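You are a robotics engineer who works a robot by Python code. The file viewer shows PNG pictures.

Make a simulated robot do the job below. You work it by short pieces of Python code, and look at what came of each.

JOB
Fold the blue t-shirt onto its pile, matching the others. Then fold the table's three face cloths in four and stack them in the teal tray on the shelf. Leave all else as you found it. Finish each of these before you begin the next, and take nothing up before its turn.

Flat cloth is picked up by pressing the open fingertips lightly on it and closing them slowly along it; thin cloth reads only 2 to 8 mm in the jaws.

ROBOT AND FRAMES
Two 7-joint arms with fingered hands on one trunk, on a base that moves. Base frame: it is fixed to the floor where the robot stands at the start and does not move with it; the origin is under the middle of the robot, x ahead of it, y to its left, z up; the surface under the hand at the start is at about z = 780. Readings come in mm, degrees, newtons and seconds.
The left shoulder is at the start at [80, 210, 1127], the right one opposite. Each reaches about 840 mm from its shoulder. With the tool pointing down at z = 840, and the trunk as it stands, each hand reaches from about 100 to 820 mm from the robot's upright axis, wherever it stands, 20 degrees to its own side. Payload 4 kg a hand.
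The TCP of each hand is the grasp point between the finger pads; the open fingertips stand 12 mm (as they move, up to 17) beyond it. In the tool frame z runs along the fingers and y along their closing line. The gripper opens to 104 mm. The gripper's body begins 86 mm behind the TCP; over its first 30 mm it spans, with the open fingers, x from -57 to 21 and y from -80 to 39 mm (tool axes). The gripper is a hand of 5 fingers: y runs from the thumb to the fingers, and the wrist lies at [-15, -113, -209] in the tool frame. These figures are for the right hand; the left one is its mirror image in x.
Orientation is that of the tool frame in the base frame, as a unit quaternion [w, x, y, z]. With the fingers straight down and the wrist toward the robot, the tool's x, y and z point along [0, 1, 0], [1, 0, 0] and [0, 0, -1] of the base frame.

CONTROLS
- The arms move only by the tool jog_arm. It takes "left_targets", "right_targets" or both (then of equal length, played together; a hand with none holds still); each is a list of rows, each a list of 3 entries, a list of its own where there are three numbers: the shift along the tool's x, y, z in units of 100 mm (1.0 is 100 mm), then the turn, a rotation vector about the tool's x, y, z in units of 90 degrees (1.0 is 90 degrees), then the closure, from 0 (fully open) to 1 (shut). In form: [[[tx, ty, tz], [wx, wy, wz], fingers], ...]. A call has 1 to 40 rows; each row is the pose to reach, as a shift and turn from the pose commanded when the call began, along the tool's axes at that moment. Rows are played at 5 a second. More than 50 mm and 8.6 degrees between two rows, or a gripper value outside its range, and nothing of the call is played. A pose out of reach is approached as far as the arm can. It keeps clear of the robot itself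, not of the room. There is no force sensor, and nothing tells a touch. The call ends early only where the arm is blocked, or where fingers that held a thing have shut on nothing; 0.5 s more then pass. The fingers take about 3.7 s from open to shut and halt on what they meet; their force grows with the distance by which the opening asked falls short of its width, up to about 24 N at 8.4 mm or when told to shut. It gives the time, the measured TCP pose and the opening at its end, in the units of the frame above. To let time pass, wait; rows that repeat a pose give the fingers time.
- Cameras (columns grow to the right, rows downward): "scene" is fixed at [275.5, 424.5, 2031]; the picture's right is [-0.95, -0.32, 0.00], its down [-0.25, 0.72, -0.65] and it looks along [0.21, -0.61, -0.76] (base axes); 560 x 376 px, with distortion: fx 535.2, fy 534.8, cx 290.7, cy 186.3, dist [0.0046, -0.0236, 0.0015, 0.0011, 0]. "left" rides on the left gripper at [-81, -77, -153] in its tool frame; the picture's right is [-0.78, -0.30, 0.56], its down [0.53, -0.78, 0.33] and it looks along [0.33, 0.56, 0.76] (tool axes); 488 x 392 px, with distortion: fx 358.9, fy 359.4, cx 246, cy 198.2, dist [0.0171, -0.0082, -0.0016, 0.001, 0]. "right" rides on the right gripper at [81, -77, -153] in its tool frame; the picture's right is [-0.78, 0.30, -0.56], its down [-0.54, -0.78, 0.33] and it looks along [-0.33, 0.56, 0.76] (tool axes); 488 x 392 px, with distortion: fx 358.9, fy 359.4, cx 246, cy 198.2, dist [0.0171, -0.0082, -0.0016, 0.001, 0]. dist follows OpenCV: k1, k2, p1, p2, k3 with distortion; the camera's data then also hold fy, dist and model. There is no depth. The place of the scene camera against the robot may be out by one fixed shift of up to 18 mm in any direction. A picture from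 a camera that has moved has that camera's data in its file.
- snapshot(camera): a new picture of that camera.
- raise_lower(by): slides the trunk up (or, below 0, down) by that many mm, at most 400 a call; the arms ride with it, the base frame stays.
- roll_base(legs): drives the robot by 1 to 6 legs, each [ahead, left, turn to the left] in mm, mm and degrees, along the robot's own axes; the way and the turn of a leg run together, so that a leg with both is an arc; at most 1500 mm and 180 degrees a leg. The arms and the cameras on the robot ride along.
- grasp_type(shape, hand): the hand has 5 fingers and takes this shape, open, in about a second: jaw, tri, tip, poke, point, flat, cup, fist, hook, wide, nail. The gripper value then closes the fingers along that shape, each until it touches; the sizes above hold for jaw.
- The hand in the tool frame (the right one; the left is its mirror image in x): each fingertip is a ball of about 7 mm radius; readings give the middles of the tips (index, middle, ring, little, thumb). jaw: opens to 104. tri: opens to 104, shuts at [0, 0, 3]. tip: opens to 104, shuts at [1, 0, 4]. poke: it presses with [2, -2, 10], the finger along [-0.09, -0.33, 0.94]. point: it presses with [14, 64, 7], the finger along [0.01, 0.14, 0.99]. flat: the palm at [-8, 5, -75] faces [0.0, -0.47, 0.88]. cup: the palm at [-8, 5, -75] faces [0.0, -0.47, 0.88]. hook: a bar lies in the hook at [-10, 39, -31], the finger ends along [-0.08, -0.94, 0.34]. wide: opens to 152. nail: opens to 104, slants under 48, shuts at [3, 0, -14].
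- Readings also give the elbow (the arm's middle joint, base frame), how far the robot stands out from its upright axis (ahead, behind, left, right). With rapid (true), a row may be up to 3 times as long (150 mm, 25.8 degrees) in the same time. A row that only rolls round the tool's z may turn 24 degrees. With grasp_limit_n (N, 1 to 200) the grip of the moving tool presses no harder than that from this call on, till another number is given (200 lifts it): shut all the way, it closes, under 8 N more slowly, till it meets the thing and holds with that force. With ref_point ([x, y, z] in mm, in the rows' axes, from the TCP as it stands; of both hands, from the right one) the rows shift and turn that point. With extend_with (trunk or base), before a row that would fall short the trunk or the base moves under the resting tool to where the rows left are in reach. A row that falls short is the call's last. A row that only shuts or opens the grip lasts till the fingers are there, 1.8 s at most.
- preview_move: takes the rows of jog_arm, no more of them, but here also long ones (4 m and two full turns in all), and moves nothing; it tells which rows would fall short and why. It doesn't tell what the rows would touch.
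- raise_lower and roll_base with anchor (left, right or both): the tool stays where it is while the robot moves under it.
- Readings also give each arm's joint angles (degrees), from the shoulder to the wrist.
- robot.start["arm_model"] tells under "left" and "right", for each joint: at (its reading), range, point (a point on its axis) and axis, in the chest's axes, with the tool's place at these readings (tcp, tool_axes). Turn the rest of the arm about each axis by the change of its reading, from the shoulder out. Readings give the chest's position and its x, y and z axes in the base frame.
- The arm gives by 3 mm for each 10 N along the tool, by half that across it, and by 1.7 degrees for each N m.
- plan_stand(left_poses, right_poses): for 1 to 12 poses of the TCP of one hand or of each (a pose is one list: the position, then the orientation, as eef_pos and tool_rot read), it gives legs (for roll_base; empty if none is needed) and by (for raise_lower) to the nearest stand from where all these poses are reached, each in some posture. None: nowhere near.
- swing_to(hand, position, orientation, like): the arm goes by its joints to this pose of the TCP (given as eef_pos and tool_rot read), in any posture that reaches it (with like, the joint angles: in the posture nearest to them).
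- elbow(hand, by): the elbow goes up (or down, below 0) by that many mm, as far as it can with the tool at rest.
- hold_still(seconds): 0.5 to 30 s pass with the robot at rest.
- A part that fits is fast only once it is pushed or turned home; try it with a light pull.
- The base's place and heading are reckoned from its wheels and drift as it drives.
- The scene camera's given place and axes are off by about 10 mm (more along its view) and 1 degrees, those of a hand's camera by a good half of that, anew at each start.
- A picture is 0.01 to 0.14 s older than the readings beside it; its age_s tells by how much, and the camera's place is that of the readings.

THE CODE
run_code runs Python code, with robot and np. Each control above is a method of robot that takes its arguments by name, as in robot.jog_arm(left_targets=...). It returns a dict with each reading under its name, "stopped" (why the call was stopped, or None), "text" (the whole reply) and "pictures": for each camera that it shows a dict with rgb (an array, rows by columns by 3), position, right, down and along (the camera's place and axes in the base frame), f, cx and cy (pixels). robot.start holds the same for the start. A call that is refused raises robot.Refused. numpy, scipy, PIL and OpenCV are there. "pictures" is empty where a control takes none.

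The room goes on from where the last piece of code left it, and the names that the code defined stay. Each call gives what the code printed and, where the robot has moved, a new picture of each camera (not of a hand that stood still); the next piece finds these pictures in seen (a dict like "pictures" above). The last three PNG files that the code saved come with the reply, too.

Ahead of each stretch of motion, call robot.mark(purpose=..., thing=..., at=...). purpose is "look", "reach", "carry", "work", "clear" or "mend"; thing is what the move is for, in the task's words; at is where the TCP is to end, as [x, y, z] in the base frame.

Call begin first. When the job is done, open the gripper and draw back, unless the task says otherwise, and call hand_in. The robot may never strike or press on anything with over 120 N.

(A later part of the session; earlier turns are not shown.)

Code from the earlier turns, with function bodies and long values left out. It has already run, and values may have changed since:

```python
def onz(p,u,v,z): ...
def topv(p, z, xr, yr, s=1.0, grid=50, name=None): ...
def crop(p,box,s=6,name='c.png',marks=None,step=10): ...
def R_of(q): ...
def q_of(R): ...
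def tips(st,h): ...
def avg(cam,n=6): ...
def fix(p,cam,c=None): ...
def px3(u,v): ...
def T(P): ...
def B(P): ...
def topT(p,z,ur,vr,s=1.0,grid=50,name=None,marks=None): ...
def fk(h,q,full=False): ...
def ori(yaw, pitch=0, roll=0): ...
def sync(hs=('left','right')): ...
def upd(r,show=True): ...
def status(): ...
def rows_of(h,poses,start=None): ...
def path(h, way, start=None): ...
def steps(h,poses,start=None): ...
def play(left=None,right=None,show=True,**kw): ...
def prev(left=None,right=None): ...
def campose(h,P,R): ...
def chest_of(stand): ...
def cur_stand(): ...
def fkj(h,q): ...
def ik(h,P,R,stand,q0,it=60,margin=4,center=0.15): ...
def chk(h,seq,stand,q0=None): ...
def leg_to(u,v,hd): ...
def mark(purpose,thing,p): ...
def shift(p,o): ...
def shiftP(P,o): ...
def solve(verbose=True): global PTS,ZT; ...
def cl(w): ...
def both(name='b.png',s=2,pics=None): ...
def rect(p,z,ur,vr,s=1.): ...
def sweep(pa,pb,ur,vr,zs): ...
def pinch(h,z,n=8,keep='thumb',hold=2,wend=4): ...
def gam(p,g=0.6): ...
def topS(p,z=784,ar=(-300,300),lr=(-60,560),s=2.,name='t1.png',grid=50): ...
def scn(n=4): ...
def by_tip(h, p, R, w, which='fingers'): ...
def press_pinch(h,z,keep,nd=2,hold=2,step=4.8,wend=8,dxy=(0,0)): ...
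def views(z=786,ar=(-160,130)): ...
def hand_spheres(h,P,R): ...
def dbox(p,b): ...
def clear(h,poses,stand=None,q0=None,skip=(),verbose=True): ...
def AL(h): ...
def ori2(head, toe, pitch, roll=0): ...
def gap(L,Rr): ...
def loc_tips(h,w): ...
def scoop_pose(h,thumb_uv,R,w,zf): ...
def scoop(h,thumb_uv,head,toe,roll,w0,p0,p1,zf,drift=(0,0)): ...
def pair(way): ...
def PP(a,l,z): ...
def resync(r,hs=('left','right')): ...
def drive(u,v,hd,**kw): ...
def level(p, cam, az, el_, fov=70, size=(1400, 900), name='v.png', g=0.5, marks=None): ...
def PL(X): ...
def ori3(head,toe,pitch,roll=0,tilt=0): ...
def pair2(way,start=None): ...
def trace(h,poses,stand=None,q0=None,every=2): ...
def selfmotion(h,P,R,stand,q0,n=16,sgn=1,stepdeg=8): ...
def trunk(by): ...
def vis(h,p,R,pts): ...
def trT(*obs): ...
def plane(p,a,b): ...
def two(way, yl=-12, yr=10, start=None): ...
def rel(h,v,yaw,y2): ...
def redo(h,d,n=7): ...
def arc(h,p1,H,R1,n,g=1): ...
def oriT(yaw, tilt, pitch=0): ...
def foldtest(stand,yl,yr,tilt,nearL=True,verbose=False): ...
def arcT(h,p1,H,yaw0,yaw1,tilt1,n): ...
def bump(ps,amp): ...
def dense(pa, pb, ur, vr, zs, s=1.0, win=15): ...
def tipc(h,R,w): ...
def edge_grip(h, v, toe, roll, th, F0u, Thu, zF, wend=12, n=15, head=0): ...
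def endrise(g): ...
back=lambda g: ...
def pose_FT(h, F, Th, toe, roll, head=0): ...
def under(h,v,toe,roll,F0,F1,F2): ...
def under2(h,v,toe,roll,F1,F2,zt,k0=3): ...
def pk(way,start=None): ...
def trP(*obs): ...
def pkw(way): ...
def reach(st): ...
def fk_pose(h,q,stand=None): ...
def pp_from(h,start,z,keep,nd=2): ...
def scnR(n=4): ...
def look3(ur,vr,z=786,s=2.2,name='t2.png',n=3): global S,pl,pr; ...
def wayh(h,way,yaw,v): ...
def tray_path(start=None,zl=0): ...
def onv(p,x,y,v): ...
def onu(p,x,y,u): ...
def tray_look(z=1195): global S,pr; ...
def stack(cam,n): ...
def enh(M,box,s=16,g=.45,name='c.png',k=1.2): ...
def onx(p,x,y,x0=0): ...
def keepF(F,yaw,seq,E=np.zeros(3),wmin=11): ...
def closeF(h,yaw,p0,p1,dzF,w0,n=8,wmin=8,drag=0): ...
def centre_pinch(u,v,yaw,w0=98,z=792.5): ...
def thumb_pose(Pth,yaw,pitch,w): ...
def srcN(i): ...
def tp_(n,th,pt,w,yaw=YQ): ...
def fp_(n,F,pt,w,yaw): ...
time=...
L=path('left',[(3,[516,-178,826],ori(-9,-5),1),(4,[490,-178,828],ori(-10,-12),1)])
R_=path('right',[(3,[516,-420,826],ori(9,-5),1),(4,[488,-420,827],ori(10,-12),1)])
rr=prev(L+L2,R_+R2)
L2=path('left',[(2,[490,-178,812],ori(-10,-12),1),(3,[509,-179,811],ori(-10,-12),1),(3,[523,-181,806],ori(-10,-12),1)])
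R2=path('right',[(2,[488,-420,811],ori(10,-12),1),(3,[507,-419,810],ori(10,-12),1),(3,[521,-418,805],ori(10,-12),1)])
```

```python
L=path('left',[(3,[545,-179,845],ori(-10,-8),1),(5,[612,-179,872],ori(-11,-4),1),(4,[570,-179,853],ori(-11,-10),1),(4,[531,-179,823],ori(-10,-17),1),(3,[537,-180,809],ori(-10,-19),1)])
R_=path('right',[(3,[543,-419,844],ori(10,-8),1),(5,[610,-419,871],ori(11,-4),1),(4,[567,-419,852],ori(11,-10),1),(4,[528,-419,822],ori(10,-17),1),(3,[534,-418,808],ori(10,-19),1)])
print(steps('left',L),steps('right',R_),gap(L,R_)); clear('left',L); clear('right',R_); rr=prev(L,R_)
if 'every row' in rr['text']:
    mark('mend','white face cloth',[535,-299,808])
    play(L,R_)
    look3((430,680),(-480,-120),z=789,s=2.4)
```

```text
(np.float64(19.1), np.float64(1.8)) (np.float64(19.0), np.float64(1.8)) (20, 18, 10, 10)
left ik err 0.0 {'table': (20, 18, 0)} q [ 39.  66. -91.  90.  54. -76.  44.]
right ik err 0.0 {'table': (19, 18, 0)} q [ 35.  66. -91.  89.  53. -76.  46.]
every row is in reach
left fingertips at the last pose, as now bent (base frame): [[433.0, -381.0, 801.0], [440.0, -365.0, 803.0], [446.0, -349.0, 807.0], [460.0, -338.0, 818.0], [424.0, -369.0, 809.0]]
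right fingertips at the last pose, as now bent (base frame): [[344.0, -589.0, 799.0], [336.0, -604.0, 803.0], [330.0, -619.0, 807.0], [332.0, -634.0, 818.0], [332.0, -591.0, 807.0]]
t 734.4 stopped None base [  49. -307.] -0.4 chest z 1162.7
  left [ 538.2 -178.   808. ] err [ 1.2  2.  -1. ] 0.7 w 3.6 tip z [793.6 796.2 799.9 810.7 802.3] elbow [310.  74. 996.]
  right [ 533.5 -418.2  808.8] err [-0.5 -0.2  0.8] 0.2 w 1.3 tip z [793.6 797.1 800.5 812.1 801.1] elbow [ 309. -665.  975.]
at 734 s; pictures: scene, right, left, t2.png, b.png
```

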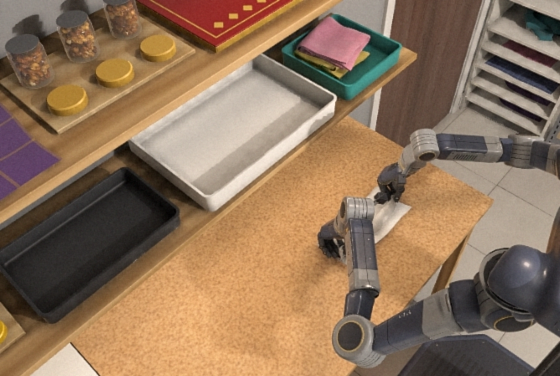

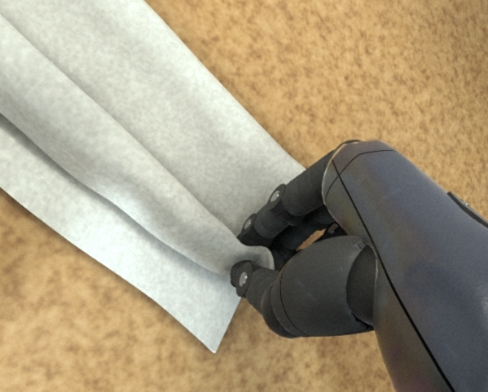

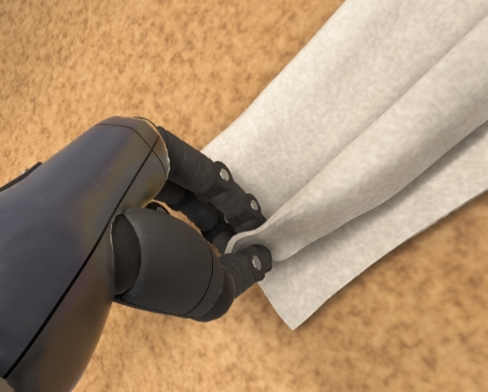

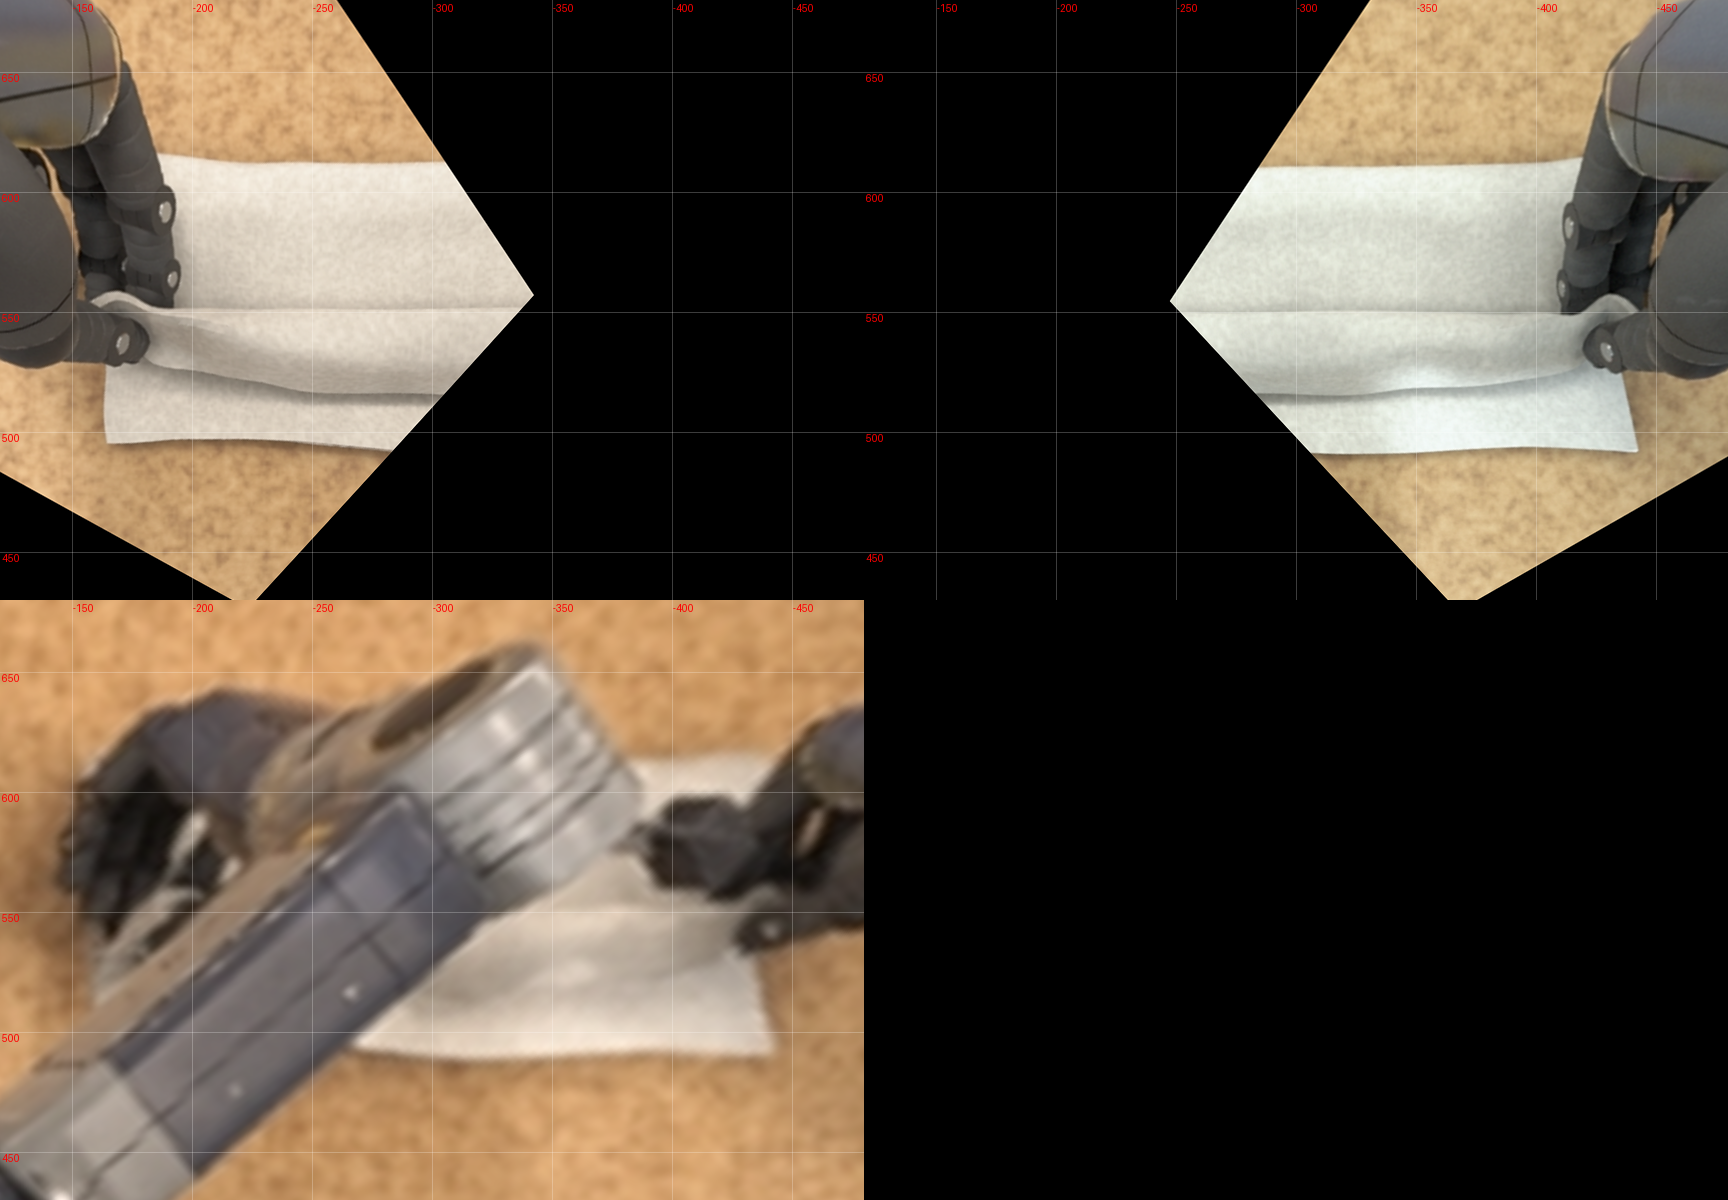

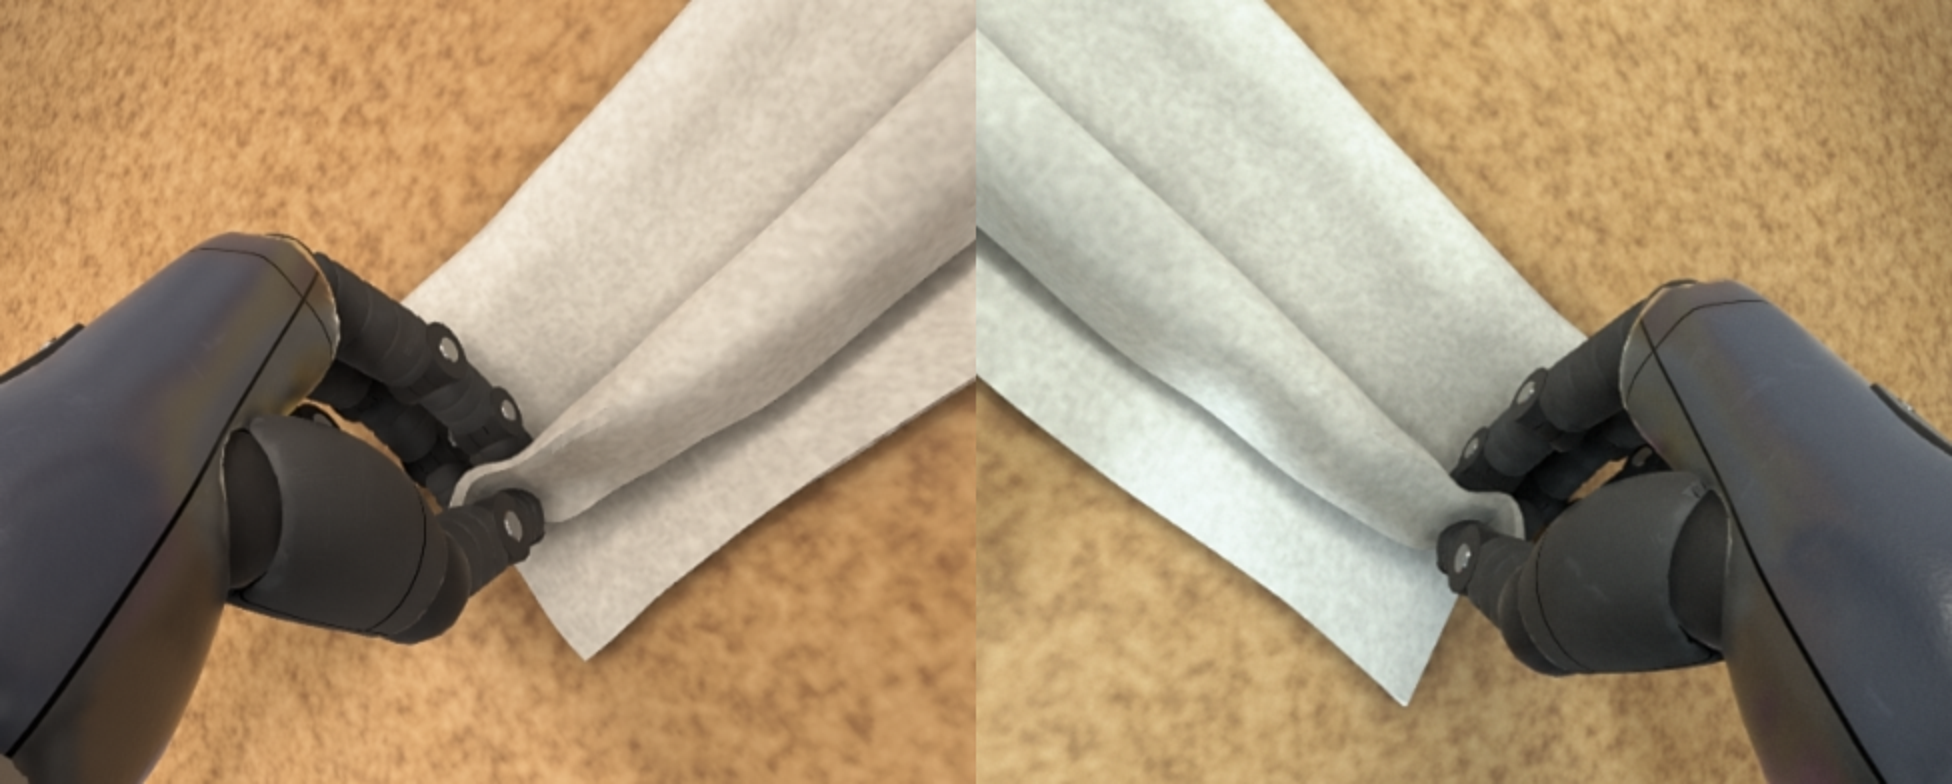

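```python
VL_,VR_=-178,-420
L=path('left',[(5,[540,VL_,915],ori(-13,-4),1),(5,[538,VL_,1036],ori(-17,9),1)])
R_=path('right',[(5,[538,VR_,914],ori(13,-4),1),(5,[538,VR_,1036],ori(15,9),1)])
L2=path('left',[(3,[530,VL_,1000],ori(-17,6),1),(3,[478,VL_,975],ori(-18,2),1),(7,[385,VL_,872],ori(-20,0),1),(7,[450,VL_,812],ori(-14,-10),1)],start=L[-1])
R2=path('right',[(3,[530,VR_,1000],ori(15,6),1),(3,[478,VR_,975],ori(16,2),1),(7,[385,VR_,872],ori(18,0),1),(7,[450,VR_,812],ori(14,-10),1)],start=R_[-1])
print(steps('left',L+L2),steps('right',R_+R2),gap(L+L2,R_+R2)); clear('left',L+L2); clear('right',R_+R2); rr=prev(L+L2,R_+R2)
```

```text
(np.float64(31.8), np.float64(3.1)) (np.float64(32.1), np.float64(3.1)) (25, 0, 10, 10)
left ik err 0.2 {'shelf': (47, 9, 3), 'table': (31, 0, 0)} q [  57.   59. -103.  116.   36.  -75.   51.]
right ik err 0.1 {'shelf': (47, 9, 3), 'table': (30, 0, 0)} q [  51.   59. -103.  115.   36.  -76.   54.]
every row is in reach
left fingertips at the last pose, as now bent (base frame): [[352.0, -349.0, 805.0], [361.0, -332.0, 807.0], [367.0, -315.0, 810.0], [380.0, -305.0, 822.0], [344.0, -335.0, 811.0]]
right fingertips at the last pose, as now bent (base frame): [[267.0, -558.0, 805.0], [259.0, -573.0, 808.0], [254.0, -588.0, 812.0], [255.0, -604.0, 823.0], [254.0, -561.0, 811.0]]
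at 734 s; pictures: scene
```

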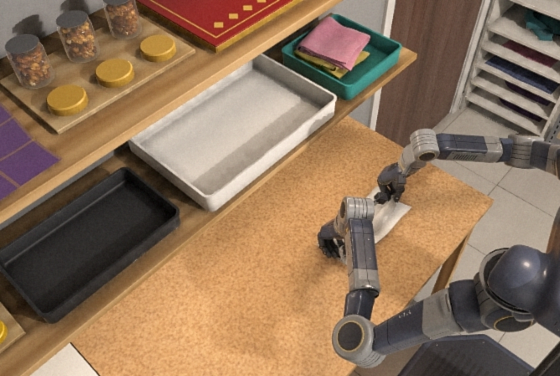

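```python
L=path('left',[(5,[546,VL_,915],ori(-13,-4),1),(5,[550,VL_,1036],ori(-17,9),1)])
R_=path('right',[(5,[545,VR_,914],ori(13,-4),1),(5,[550,VR_,1036],ori(15,9),1)])
clear('left',L); clear('right',R_); rr=prev(L,R_)
if 'every row' in rr['text']:
    mark('mend','white face cloth',[550,-299,1036])
    play(L,R_); time.sleep(2)
    pl=fix(avg('left',3),'left'); pr=fix(avg('right',3),'right'); S=scnR(6)
    both('b.png',2,{'left':pl,'right':pr}); crop(gam(S,.9),(290,110,470,290),6,'c.png')
```

```text
left ik err 0.0 {'shelf': (38, 9, 3), 'table': (31, 0, 0)} q [ 51.  86. -73. 114.  61. -75.  46.]
right ik err 0.0 {'shelf': (38, 9, 3), 'table': (30, 0, 0)} q [ 46.  87. -74. 113.  58. -77.  51.]
every row is in reach
left fingertips at the last pose, as now bent (base frame): [[445.0, -386.0, 1033.0], [454.0, -370.0, 1034.0], [461.0, -353.0, 1036.0], [471.0, -341.0, 1048.0], [437.0, -372.0, 1034.0]]
right fingertips at the last pose, as now bent (base frame): [[361.0, -596.0, 1033.0], [353.0, -611.0, 1034.0], [347.0, -627.0, 1037.0], [345.0, -642.0, 1049.0], [346.0, -599.0, 1035.0]]
t 736.8 stopped None base [  49. -307.] -0.4 chest z 1162.7
  left [ 550.  -175.4 1035.1] err [-0.   2.6 -0.9] 0.8 w 2.9 tip z [1025.1 1025.1 1028.4 1040.5 1028.1] elbow [ 314.  116. 1064.]
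  right [ 549.8 -420.3 1036.2] err [-0.2 -0.3  0.2] 0.1 w 1.3 tip z [1025.6 1027.4 1029.1 1042.1 1027.5] elbow [ 335. -699. 1044.]
at 739 s; pictures: scene, right, left, b.png, c.png
```

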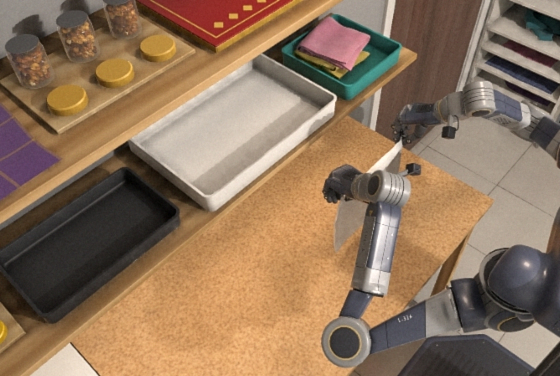

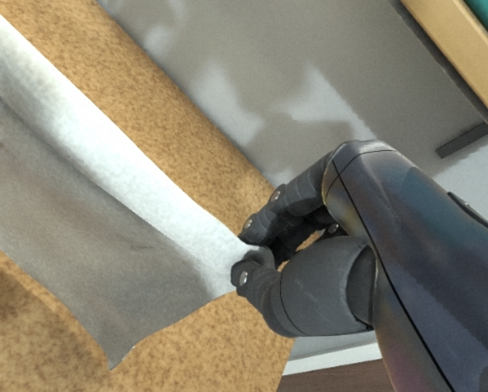

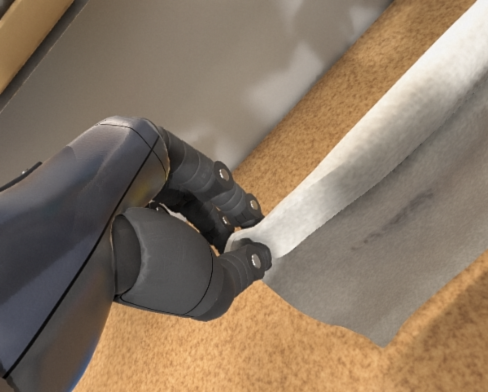

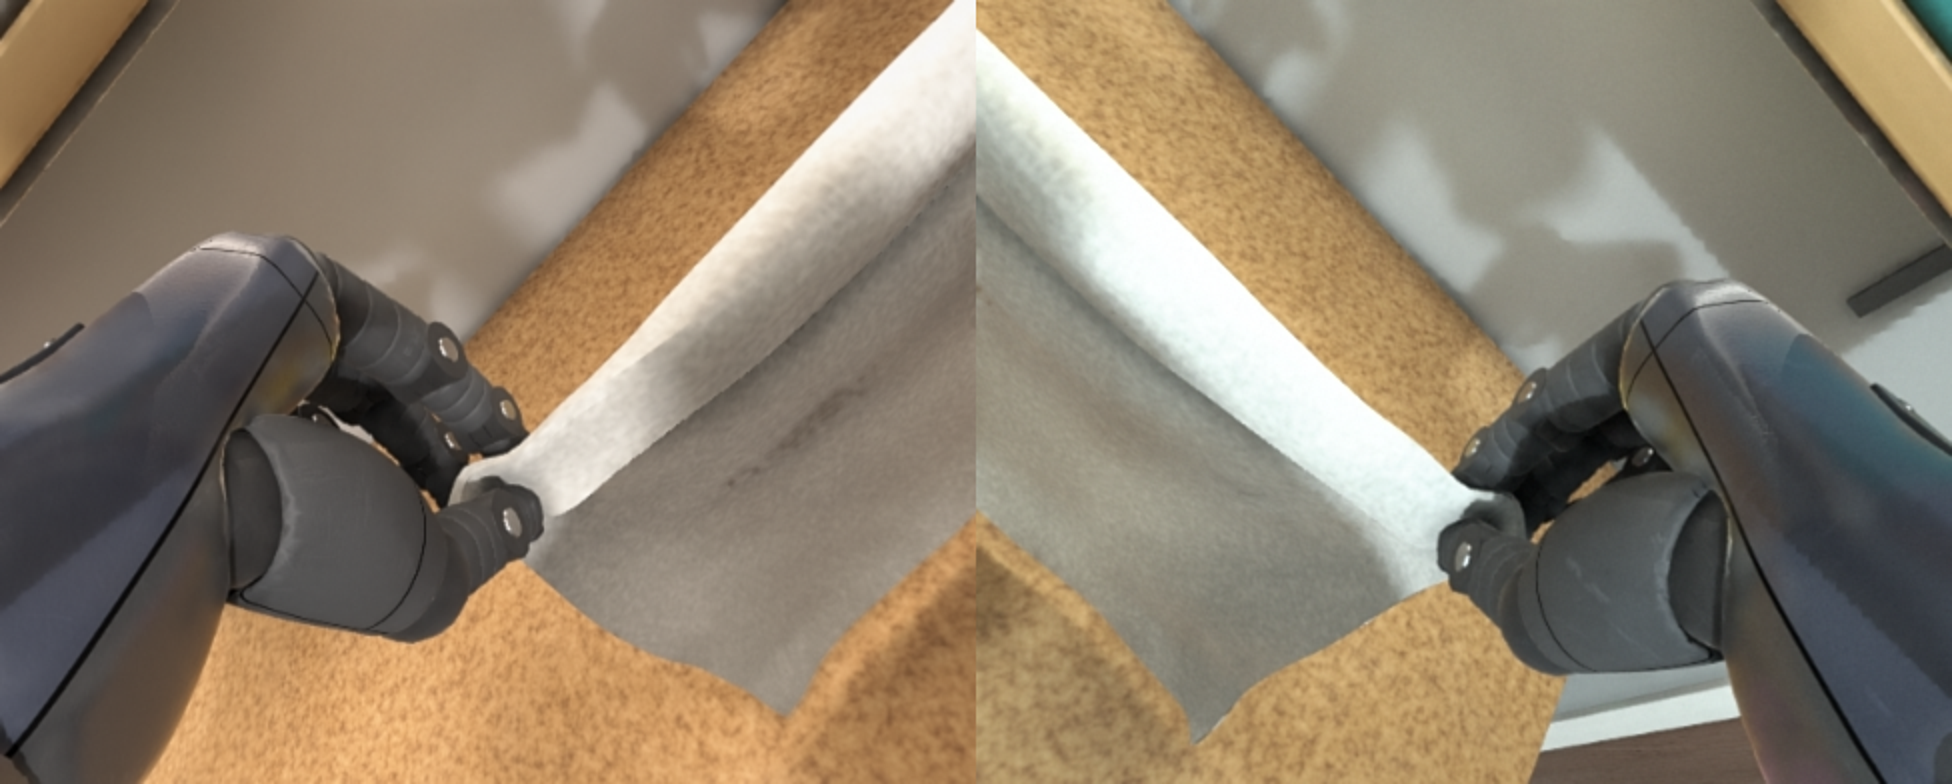

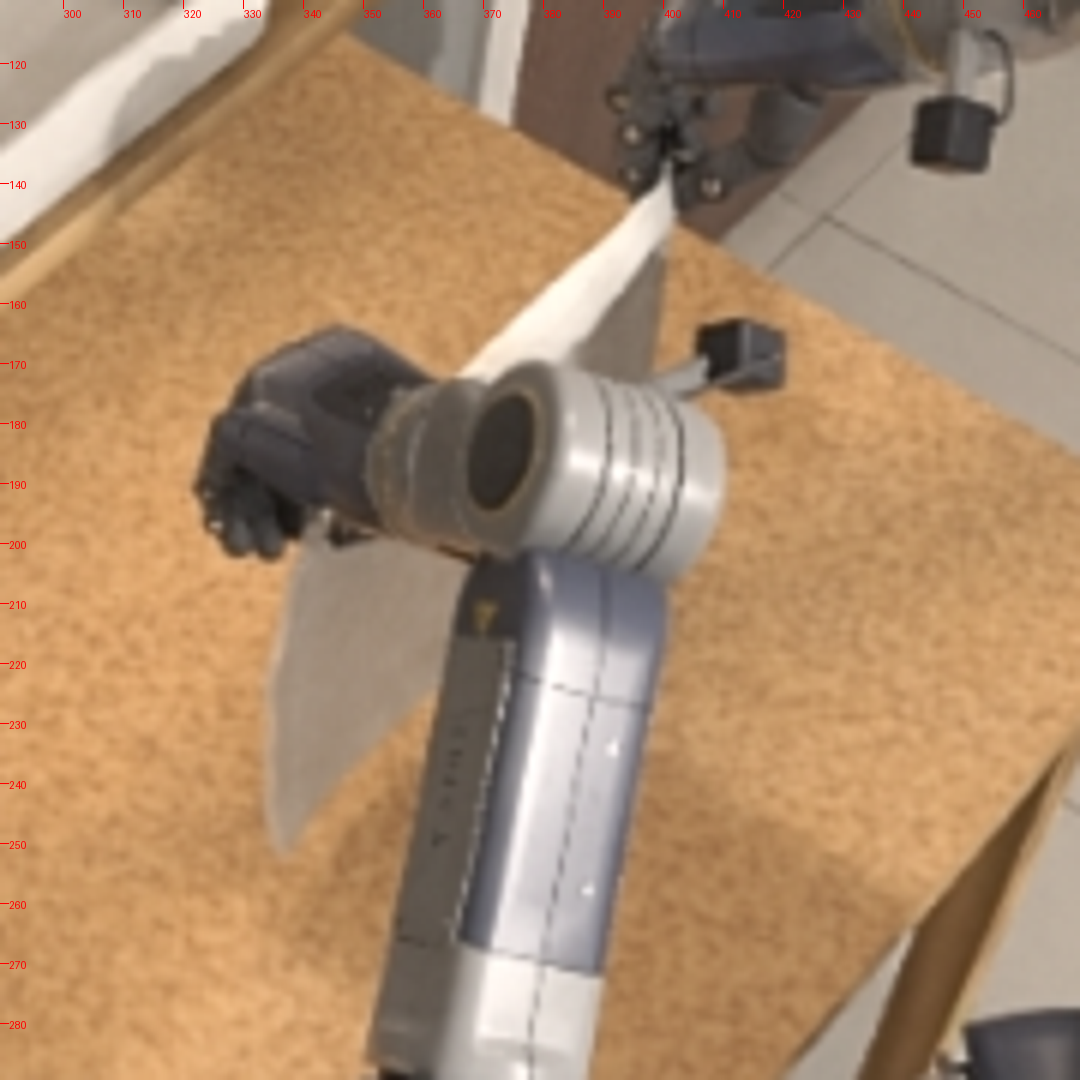

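```python
pl=fix(avg('left',4),'left'); pr=fix(avg('right',4),'right'); S=scnR(8)
crop(gam(S,.9),(320,225,380,265),14,'c.png'); both('b.png',2,{'left':pl,'right':pr})
print('BL',trT((S,337,253),(pl,393,358)))
print('BR',[T(onz(pr,111,372,z)).round() for z in (795,805,815,825)])
```

```text
BL (array([ 542.6, -163.2,  803.2]), array([4.4, 4.4]))
BR [array([ 541., -444.,  795.]), array([ 538., -442.,  805.]), array([ 536., -440.,  815.]), array([ 533., -438.,  825.])]
at 740 s; pictures: c.png, b.png
```

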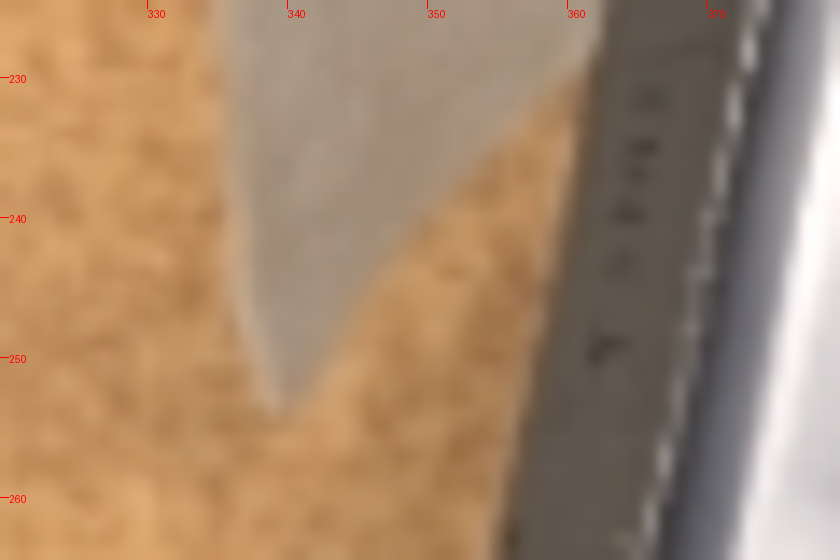

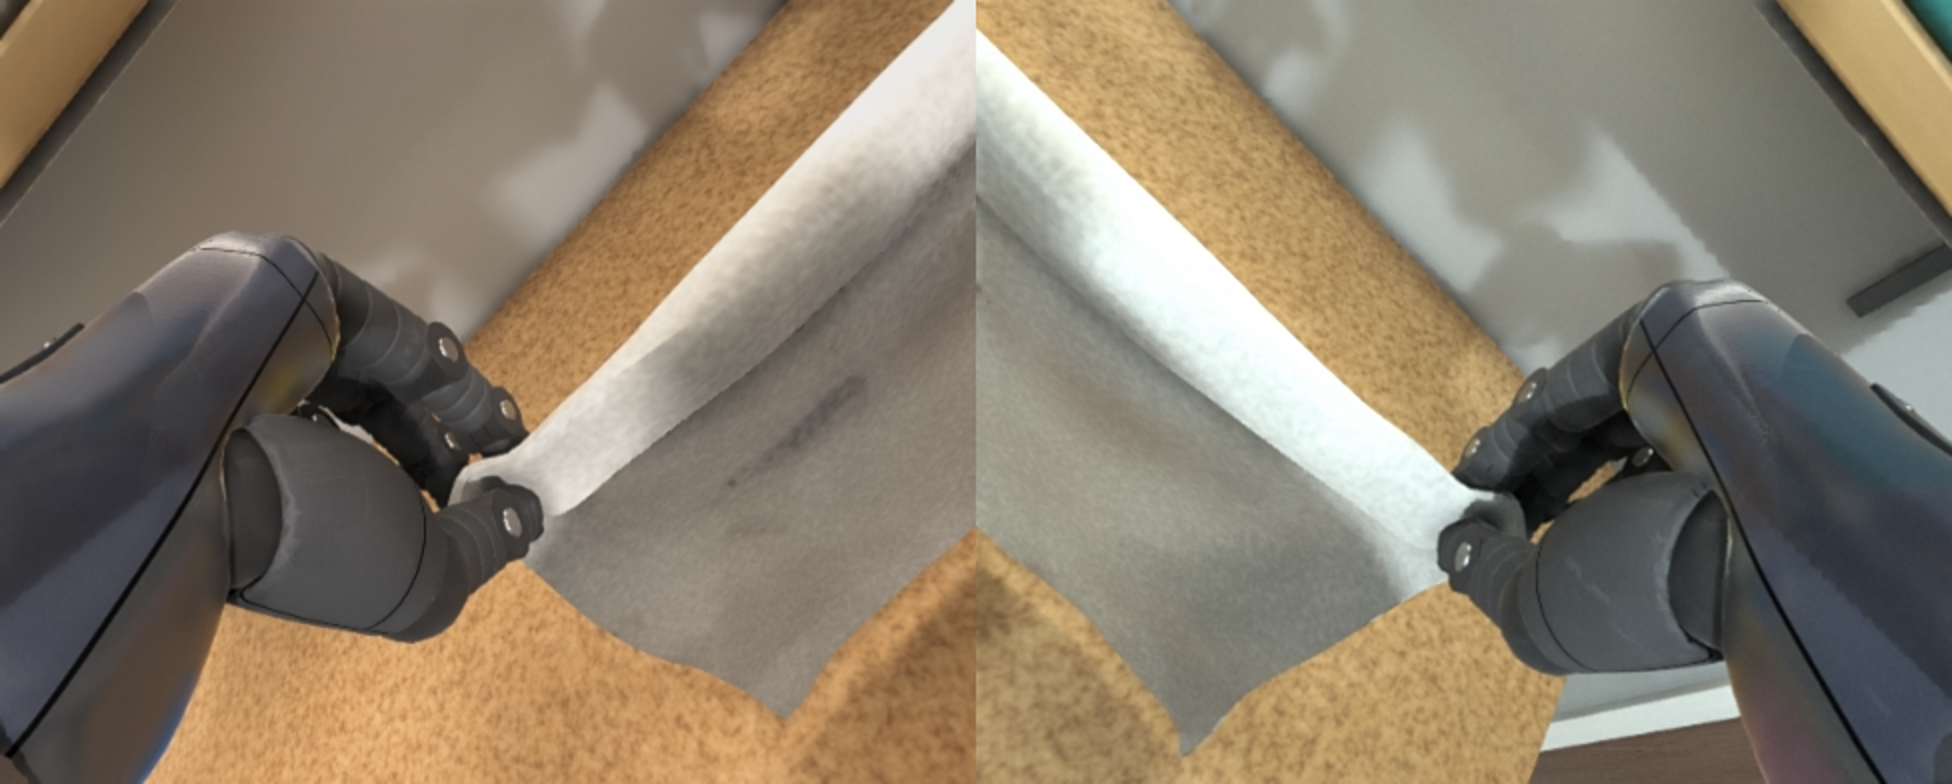

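```python
L=path('left',[(2,[542,VL_,1014],ori(-17,7),1),(3,[484,VL_,989],ori(-18,3),1),(7,[385,VL_,878],ori(-20,0),1)])
R_=path('right',[(2,[542,VR_,1013],ori(15,7),1),(3,[484,VR_,988],ori(16,3),1),(7,[385,VR_,877],ori(18,0),1)])
print(steps('left',L),steps('right',R_),gap(L,R_)); rr=prev(L,R_)
if 'every row' in rr['text']:
    mark('work','white face cloth',[385,-299,878])
    play(L,R_)
    look3((340,600),(-480,-120),z=785,s=2.4)
```

```text
(np.float64(28.3), np.float64(1.4)) (np.float64(28.3), np.float64(1.4)) (74, 4, 10, 10)
every row is in reach
left fingertips at the last pose, as now bent (base frame): [[291.0, -325.0, 872.0], [302.0, -308.0, 873.0], [309.0, -293.0, 877.0], [321.0, -282.0, 889.0], [285.0, -311.0, 877.0]]
right fingertips at the last pose, as now bent (base frame): [[208.0, -533.0, 872.0], [201.0, -548.0, 874.0], [196.0, -564.0, 877.0], [196.0, -579.0, 889.0], [194.0, -536.0, 876.0]]
t 743.1 stopped None base [  49. -307.] -0.4 chest z 1163.6
  left [ 385.5 -177.   876.6] err [ 0.5  1.  -1.4] 0.8 w 2.9 tip z [864.8 866.2 869.5 881.5 868. ] elbow [172. 136. 981.]
  right [ 384.3 -420.1  877.6] err [-0.7 -0.1  0.6] 0.3 w 1.3 tip z [864.8 867.8 870.1 883.  869.2] elbow [ 191. -723.  952.]
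at 743 s; pictures: scene, right, left, t2.png, b.png
```

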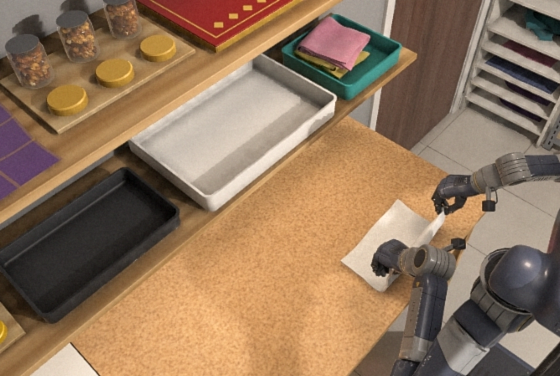

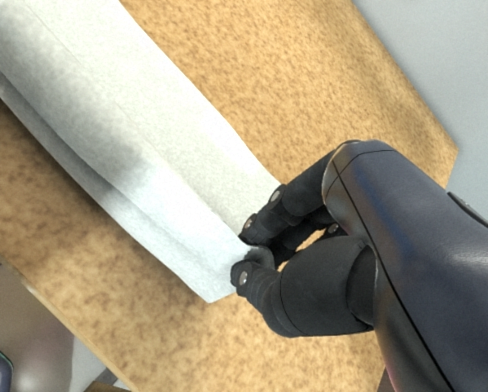

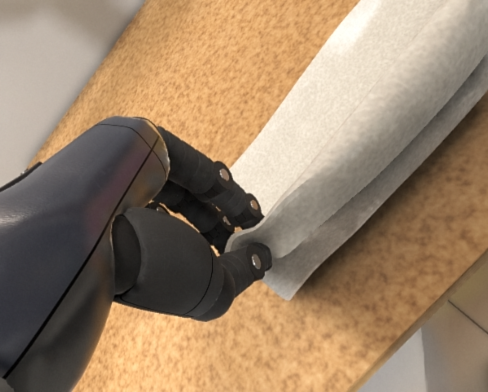

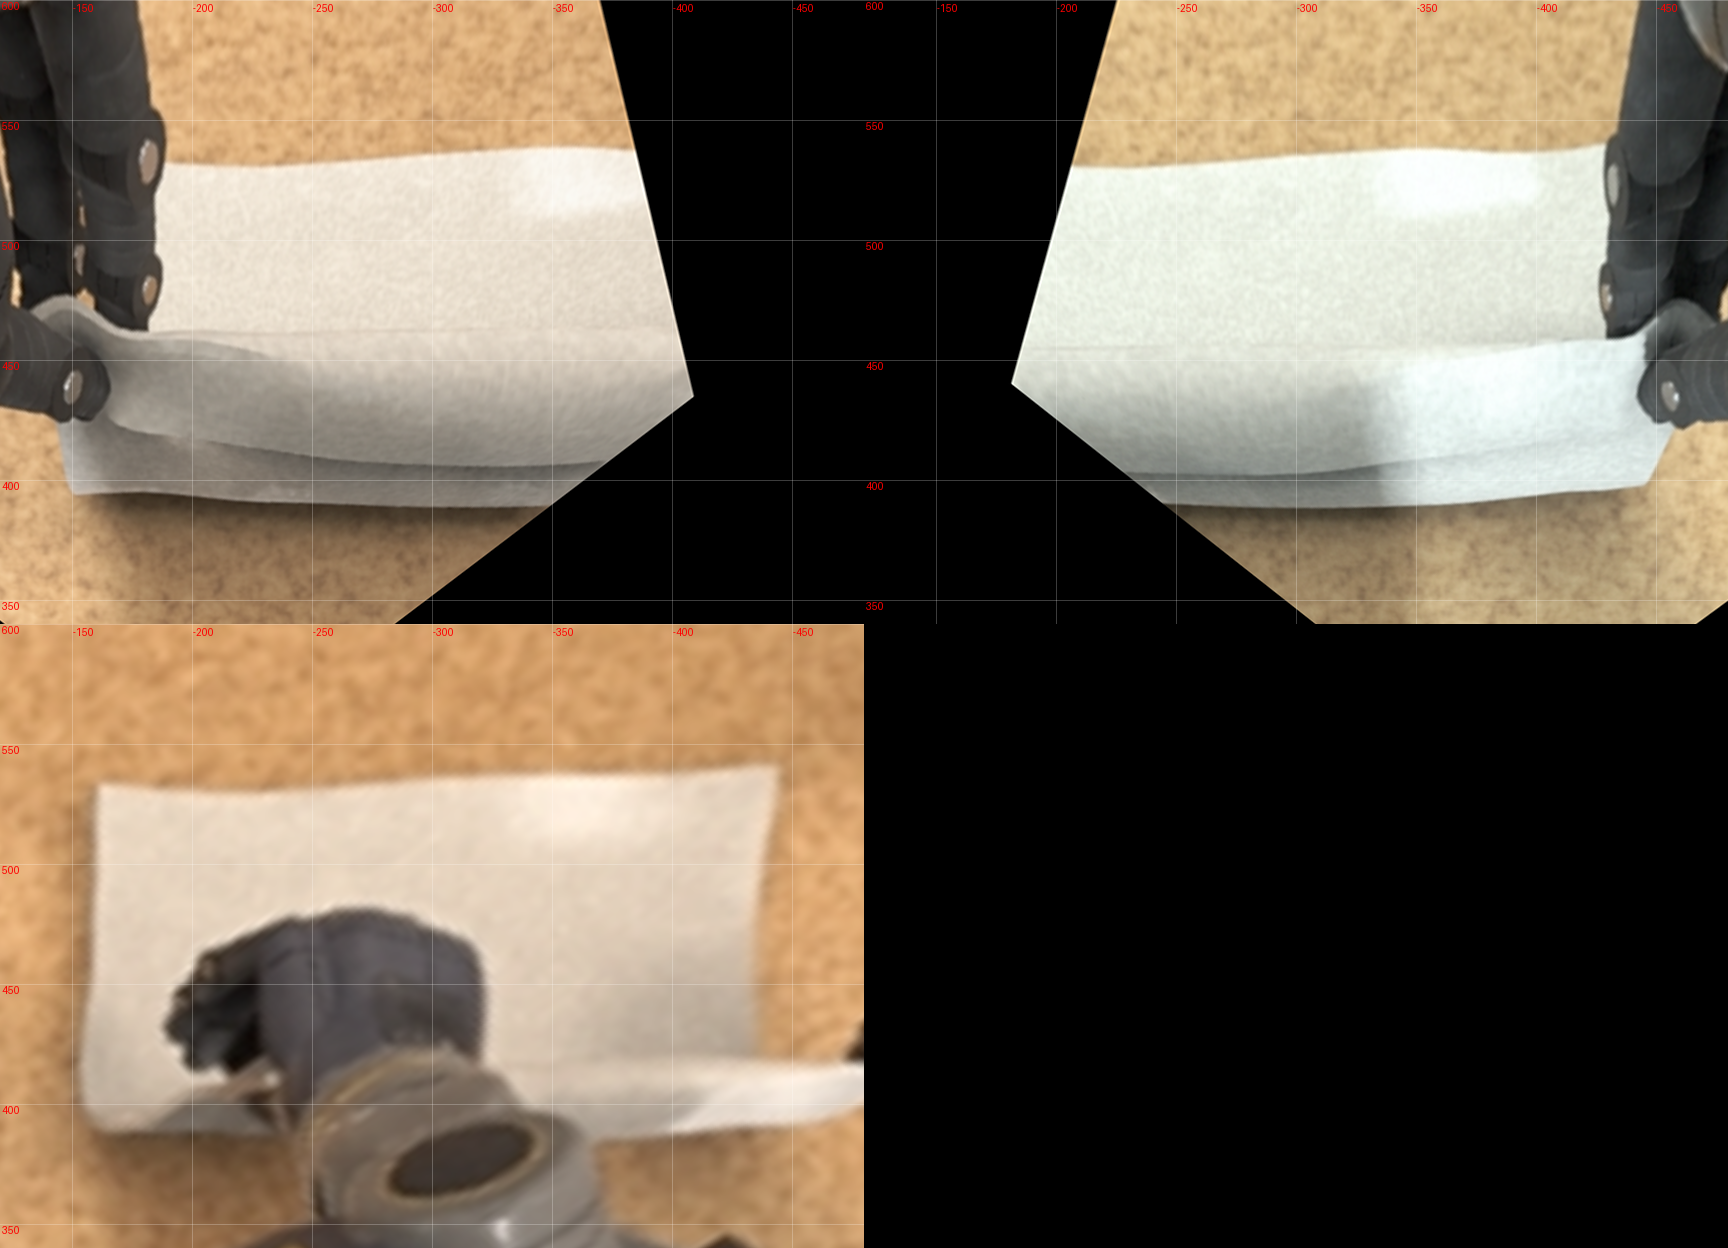

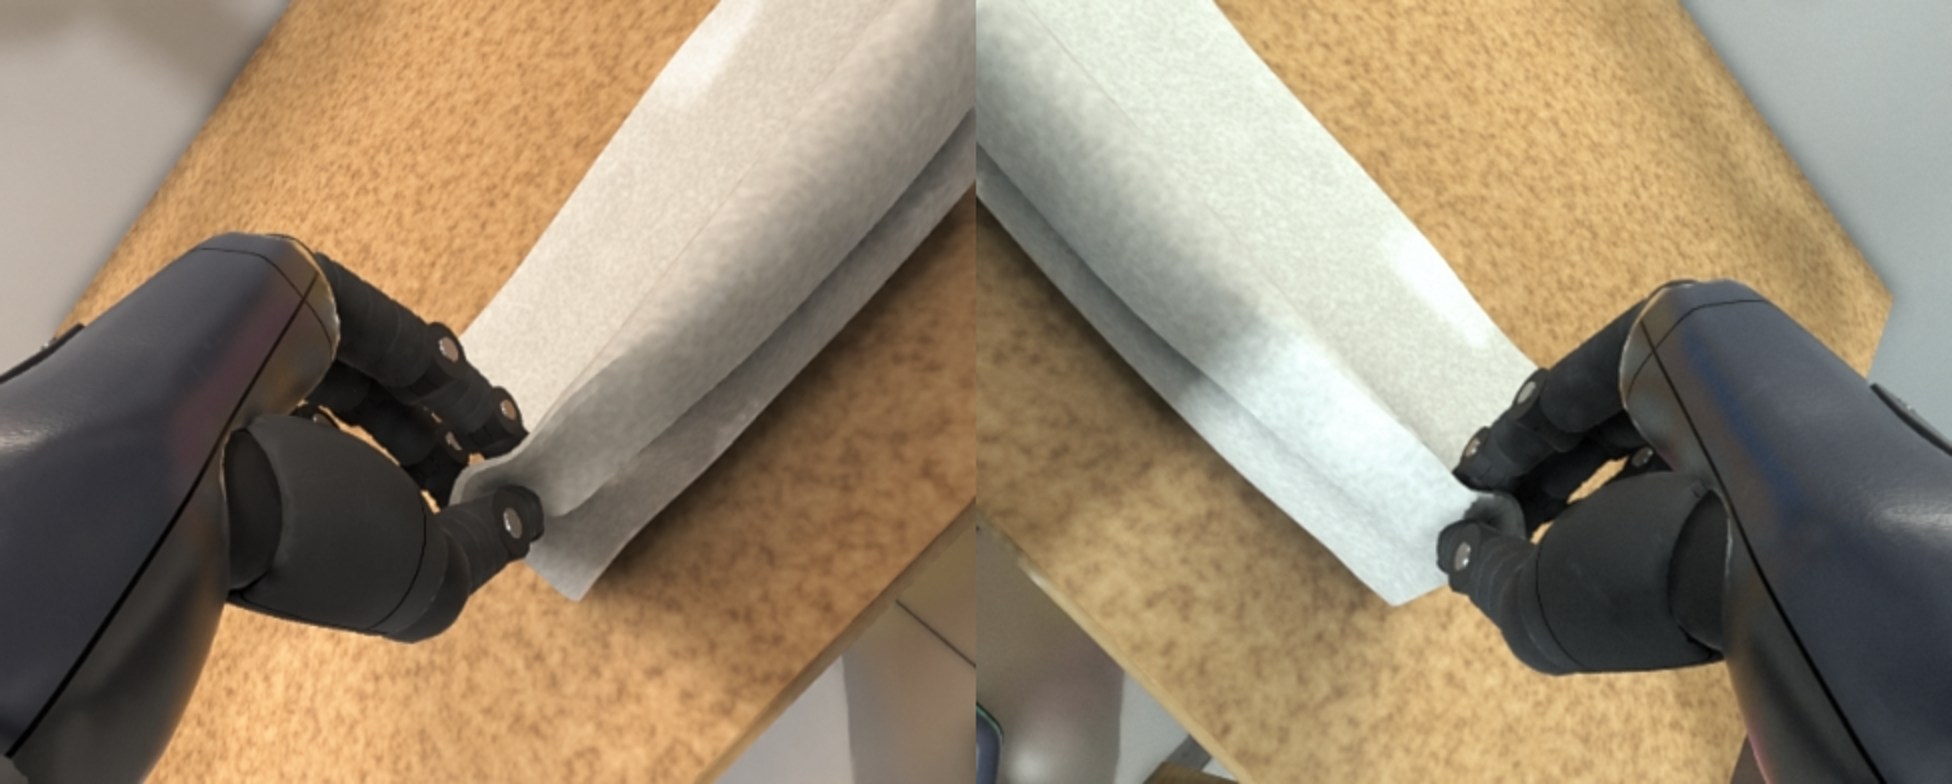

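```python
L=path('left',[(4,[425,VL_,856],ori(-16,-4),1),(3,[455,VL_,830],ori(-13,-9),1),(3,[470,VL_,811],ori(-12,-12),1)])
R_=path('right',[(4,[430,VR_,855],ori(16,-4),1),(3,[463,VR_,829],ori(14,-9),1),(3,[479,VR_,810],ori(13,-12),1)])
print(steps('left',L),steps('right',R_),gap(L,R_)); rr=prev(L,R_)
if 'every row' in rr['text']:
    mark('work','white face cloth',[475,-299,811])
    play(L,R_)
    look3((340,600),(-480,-120),z=787,s=2.4)
```

```text
(np.float64(14.9), np.float64(1.9)) (np.float64(16.4), np.float64(1.8)) (38, 9, 10, 10)
every row is in reach
left fingertips at the last pose, as now bent (base frame): [[371.0, -356.0, 803.0], [379.0, -337.0, 805.0], [385.0, -322.0, 809.0], [398.0, -311.0, 821.0], [363.0, -344.0, 810.0]]
right fingertips at the last pose, as now bent (base frame): [[294.0, -570.0, 803.0], [286.0, -584.0, 806.0], [280.0, -599.0, 810.0], [282.0, -615.0, 821.0], [280.0, -572.0, 809.0]]
t 745.6 stopped None base [  49. -307.] -0.4 chest z 1163.2
  left [ 470.8 -176.8  810.3] err [ 0.8  1.2 -0.7] 0.3 w 2.7 tip z [796.2 798.5 802.6 814.1 802.5] elbow [247.  98. 969.]
  right [ 478.1 -419.7  810.4] err [-0.9  0.3  0.4] 0.4 w 1.3 tip z [795.1 799.3 802.2 814.3 802.4] elbow [ 254. -691.  953.]
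at 746 s; pictures: scene, right, left, t2.png, b.png
```

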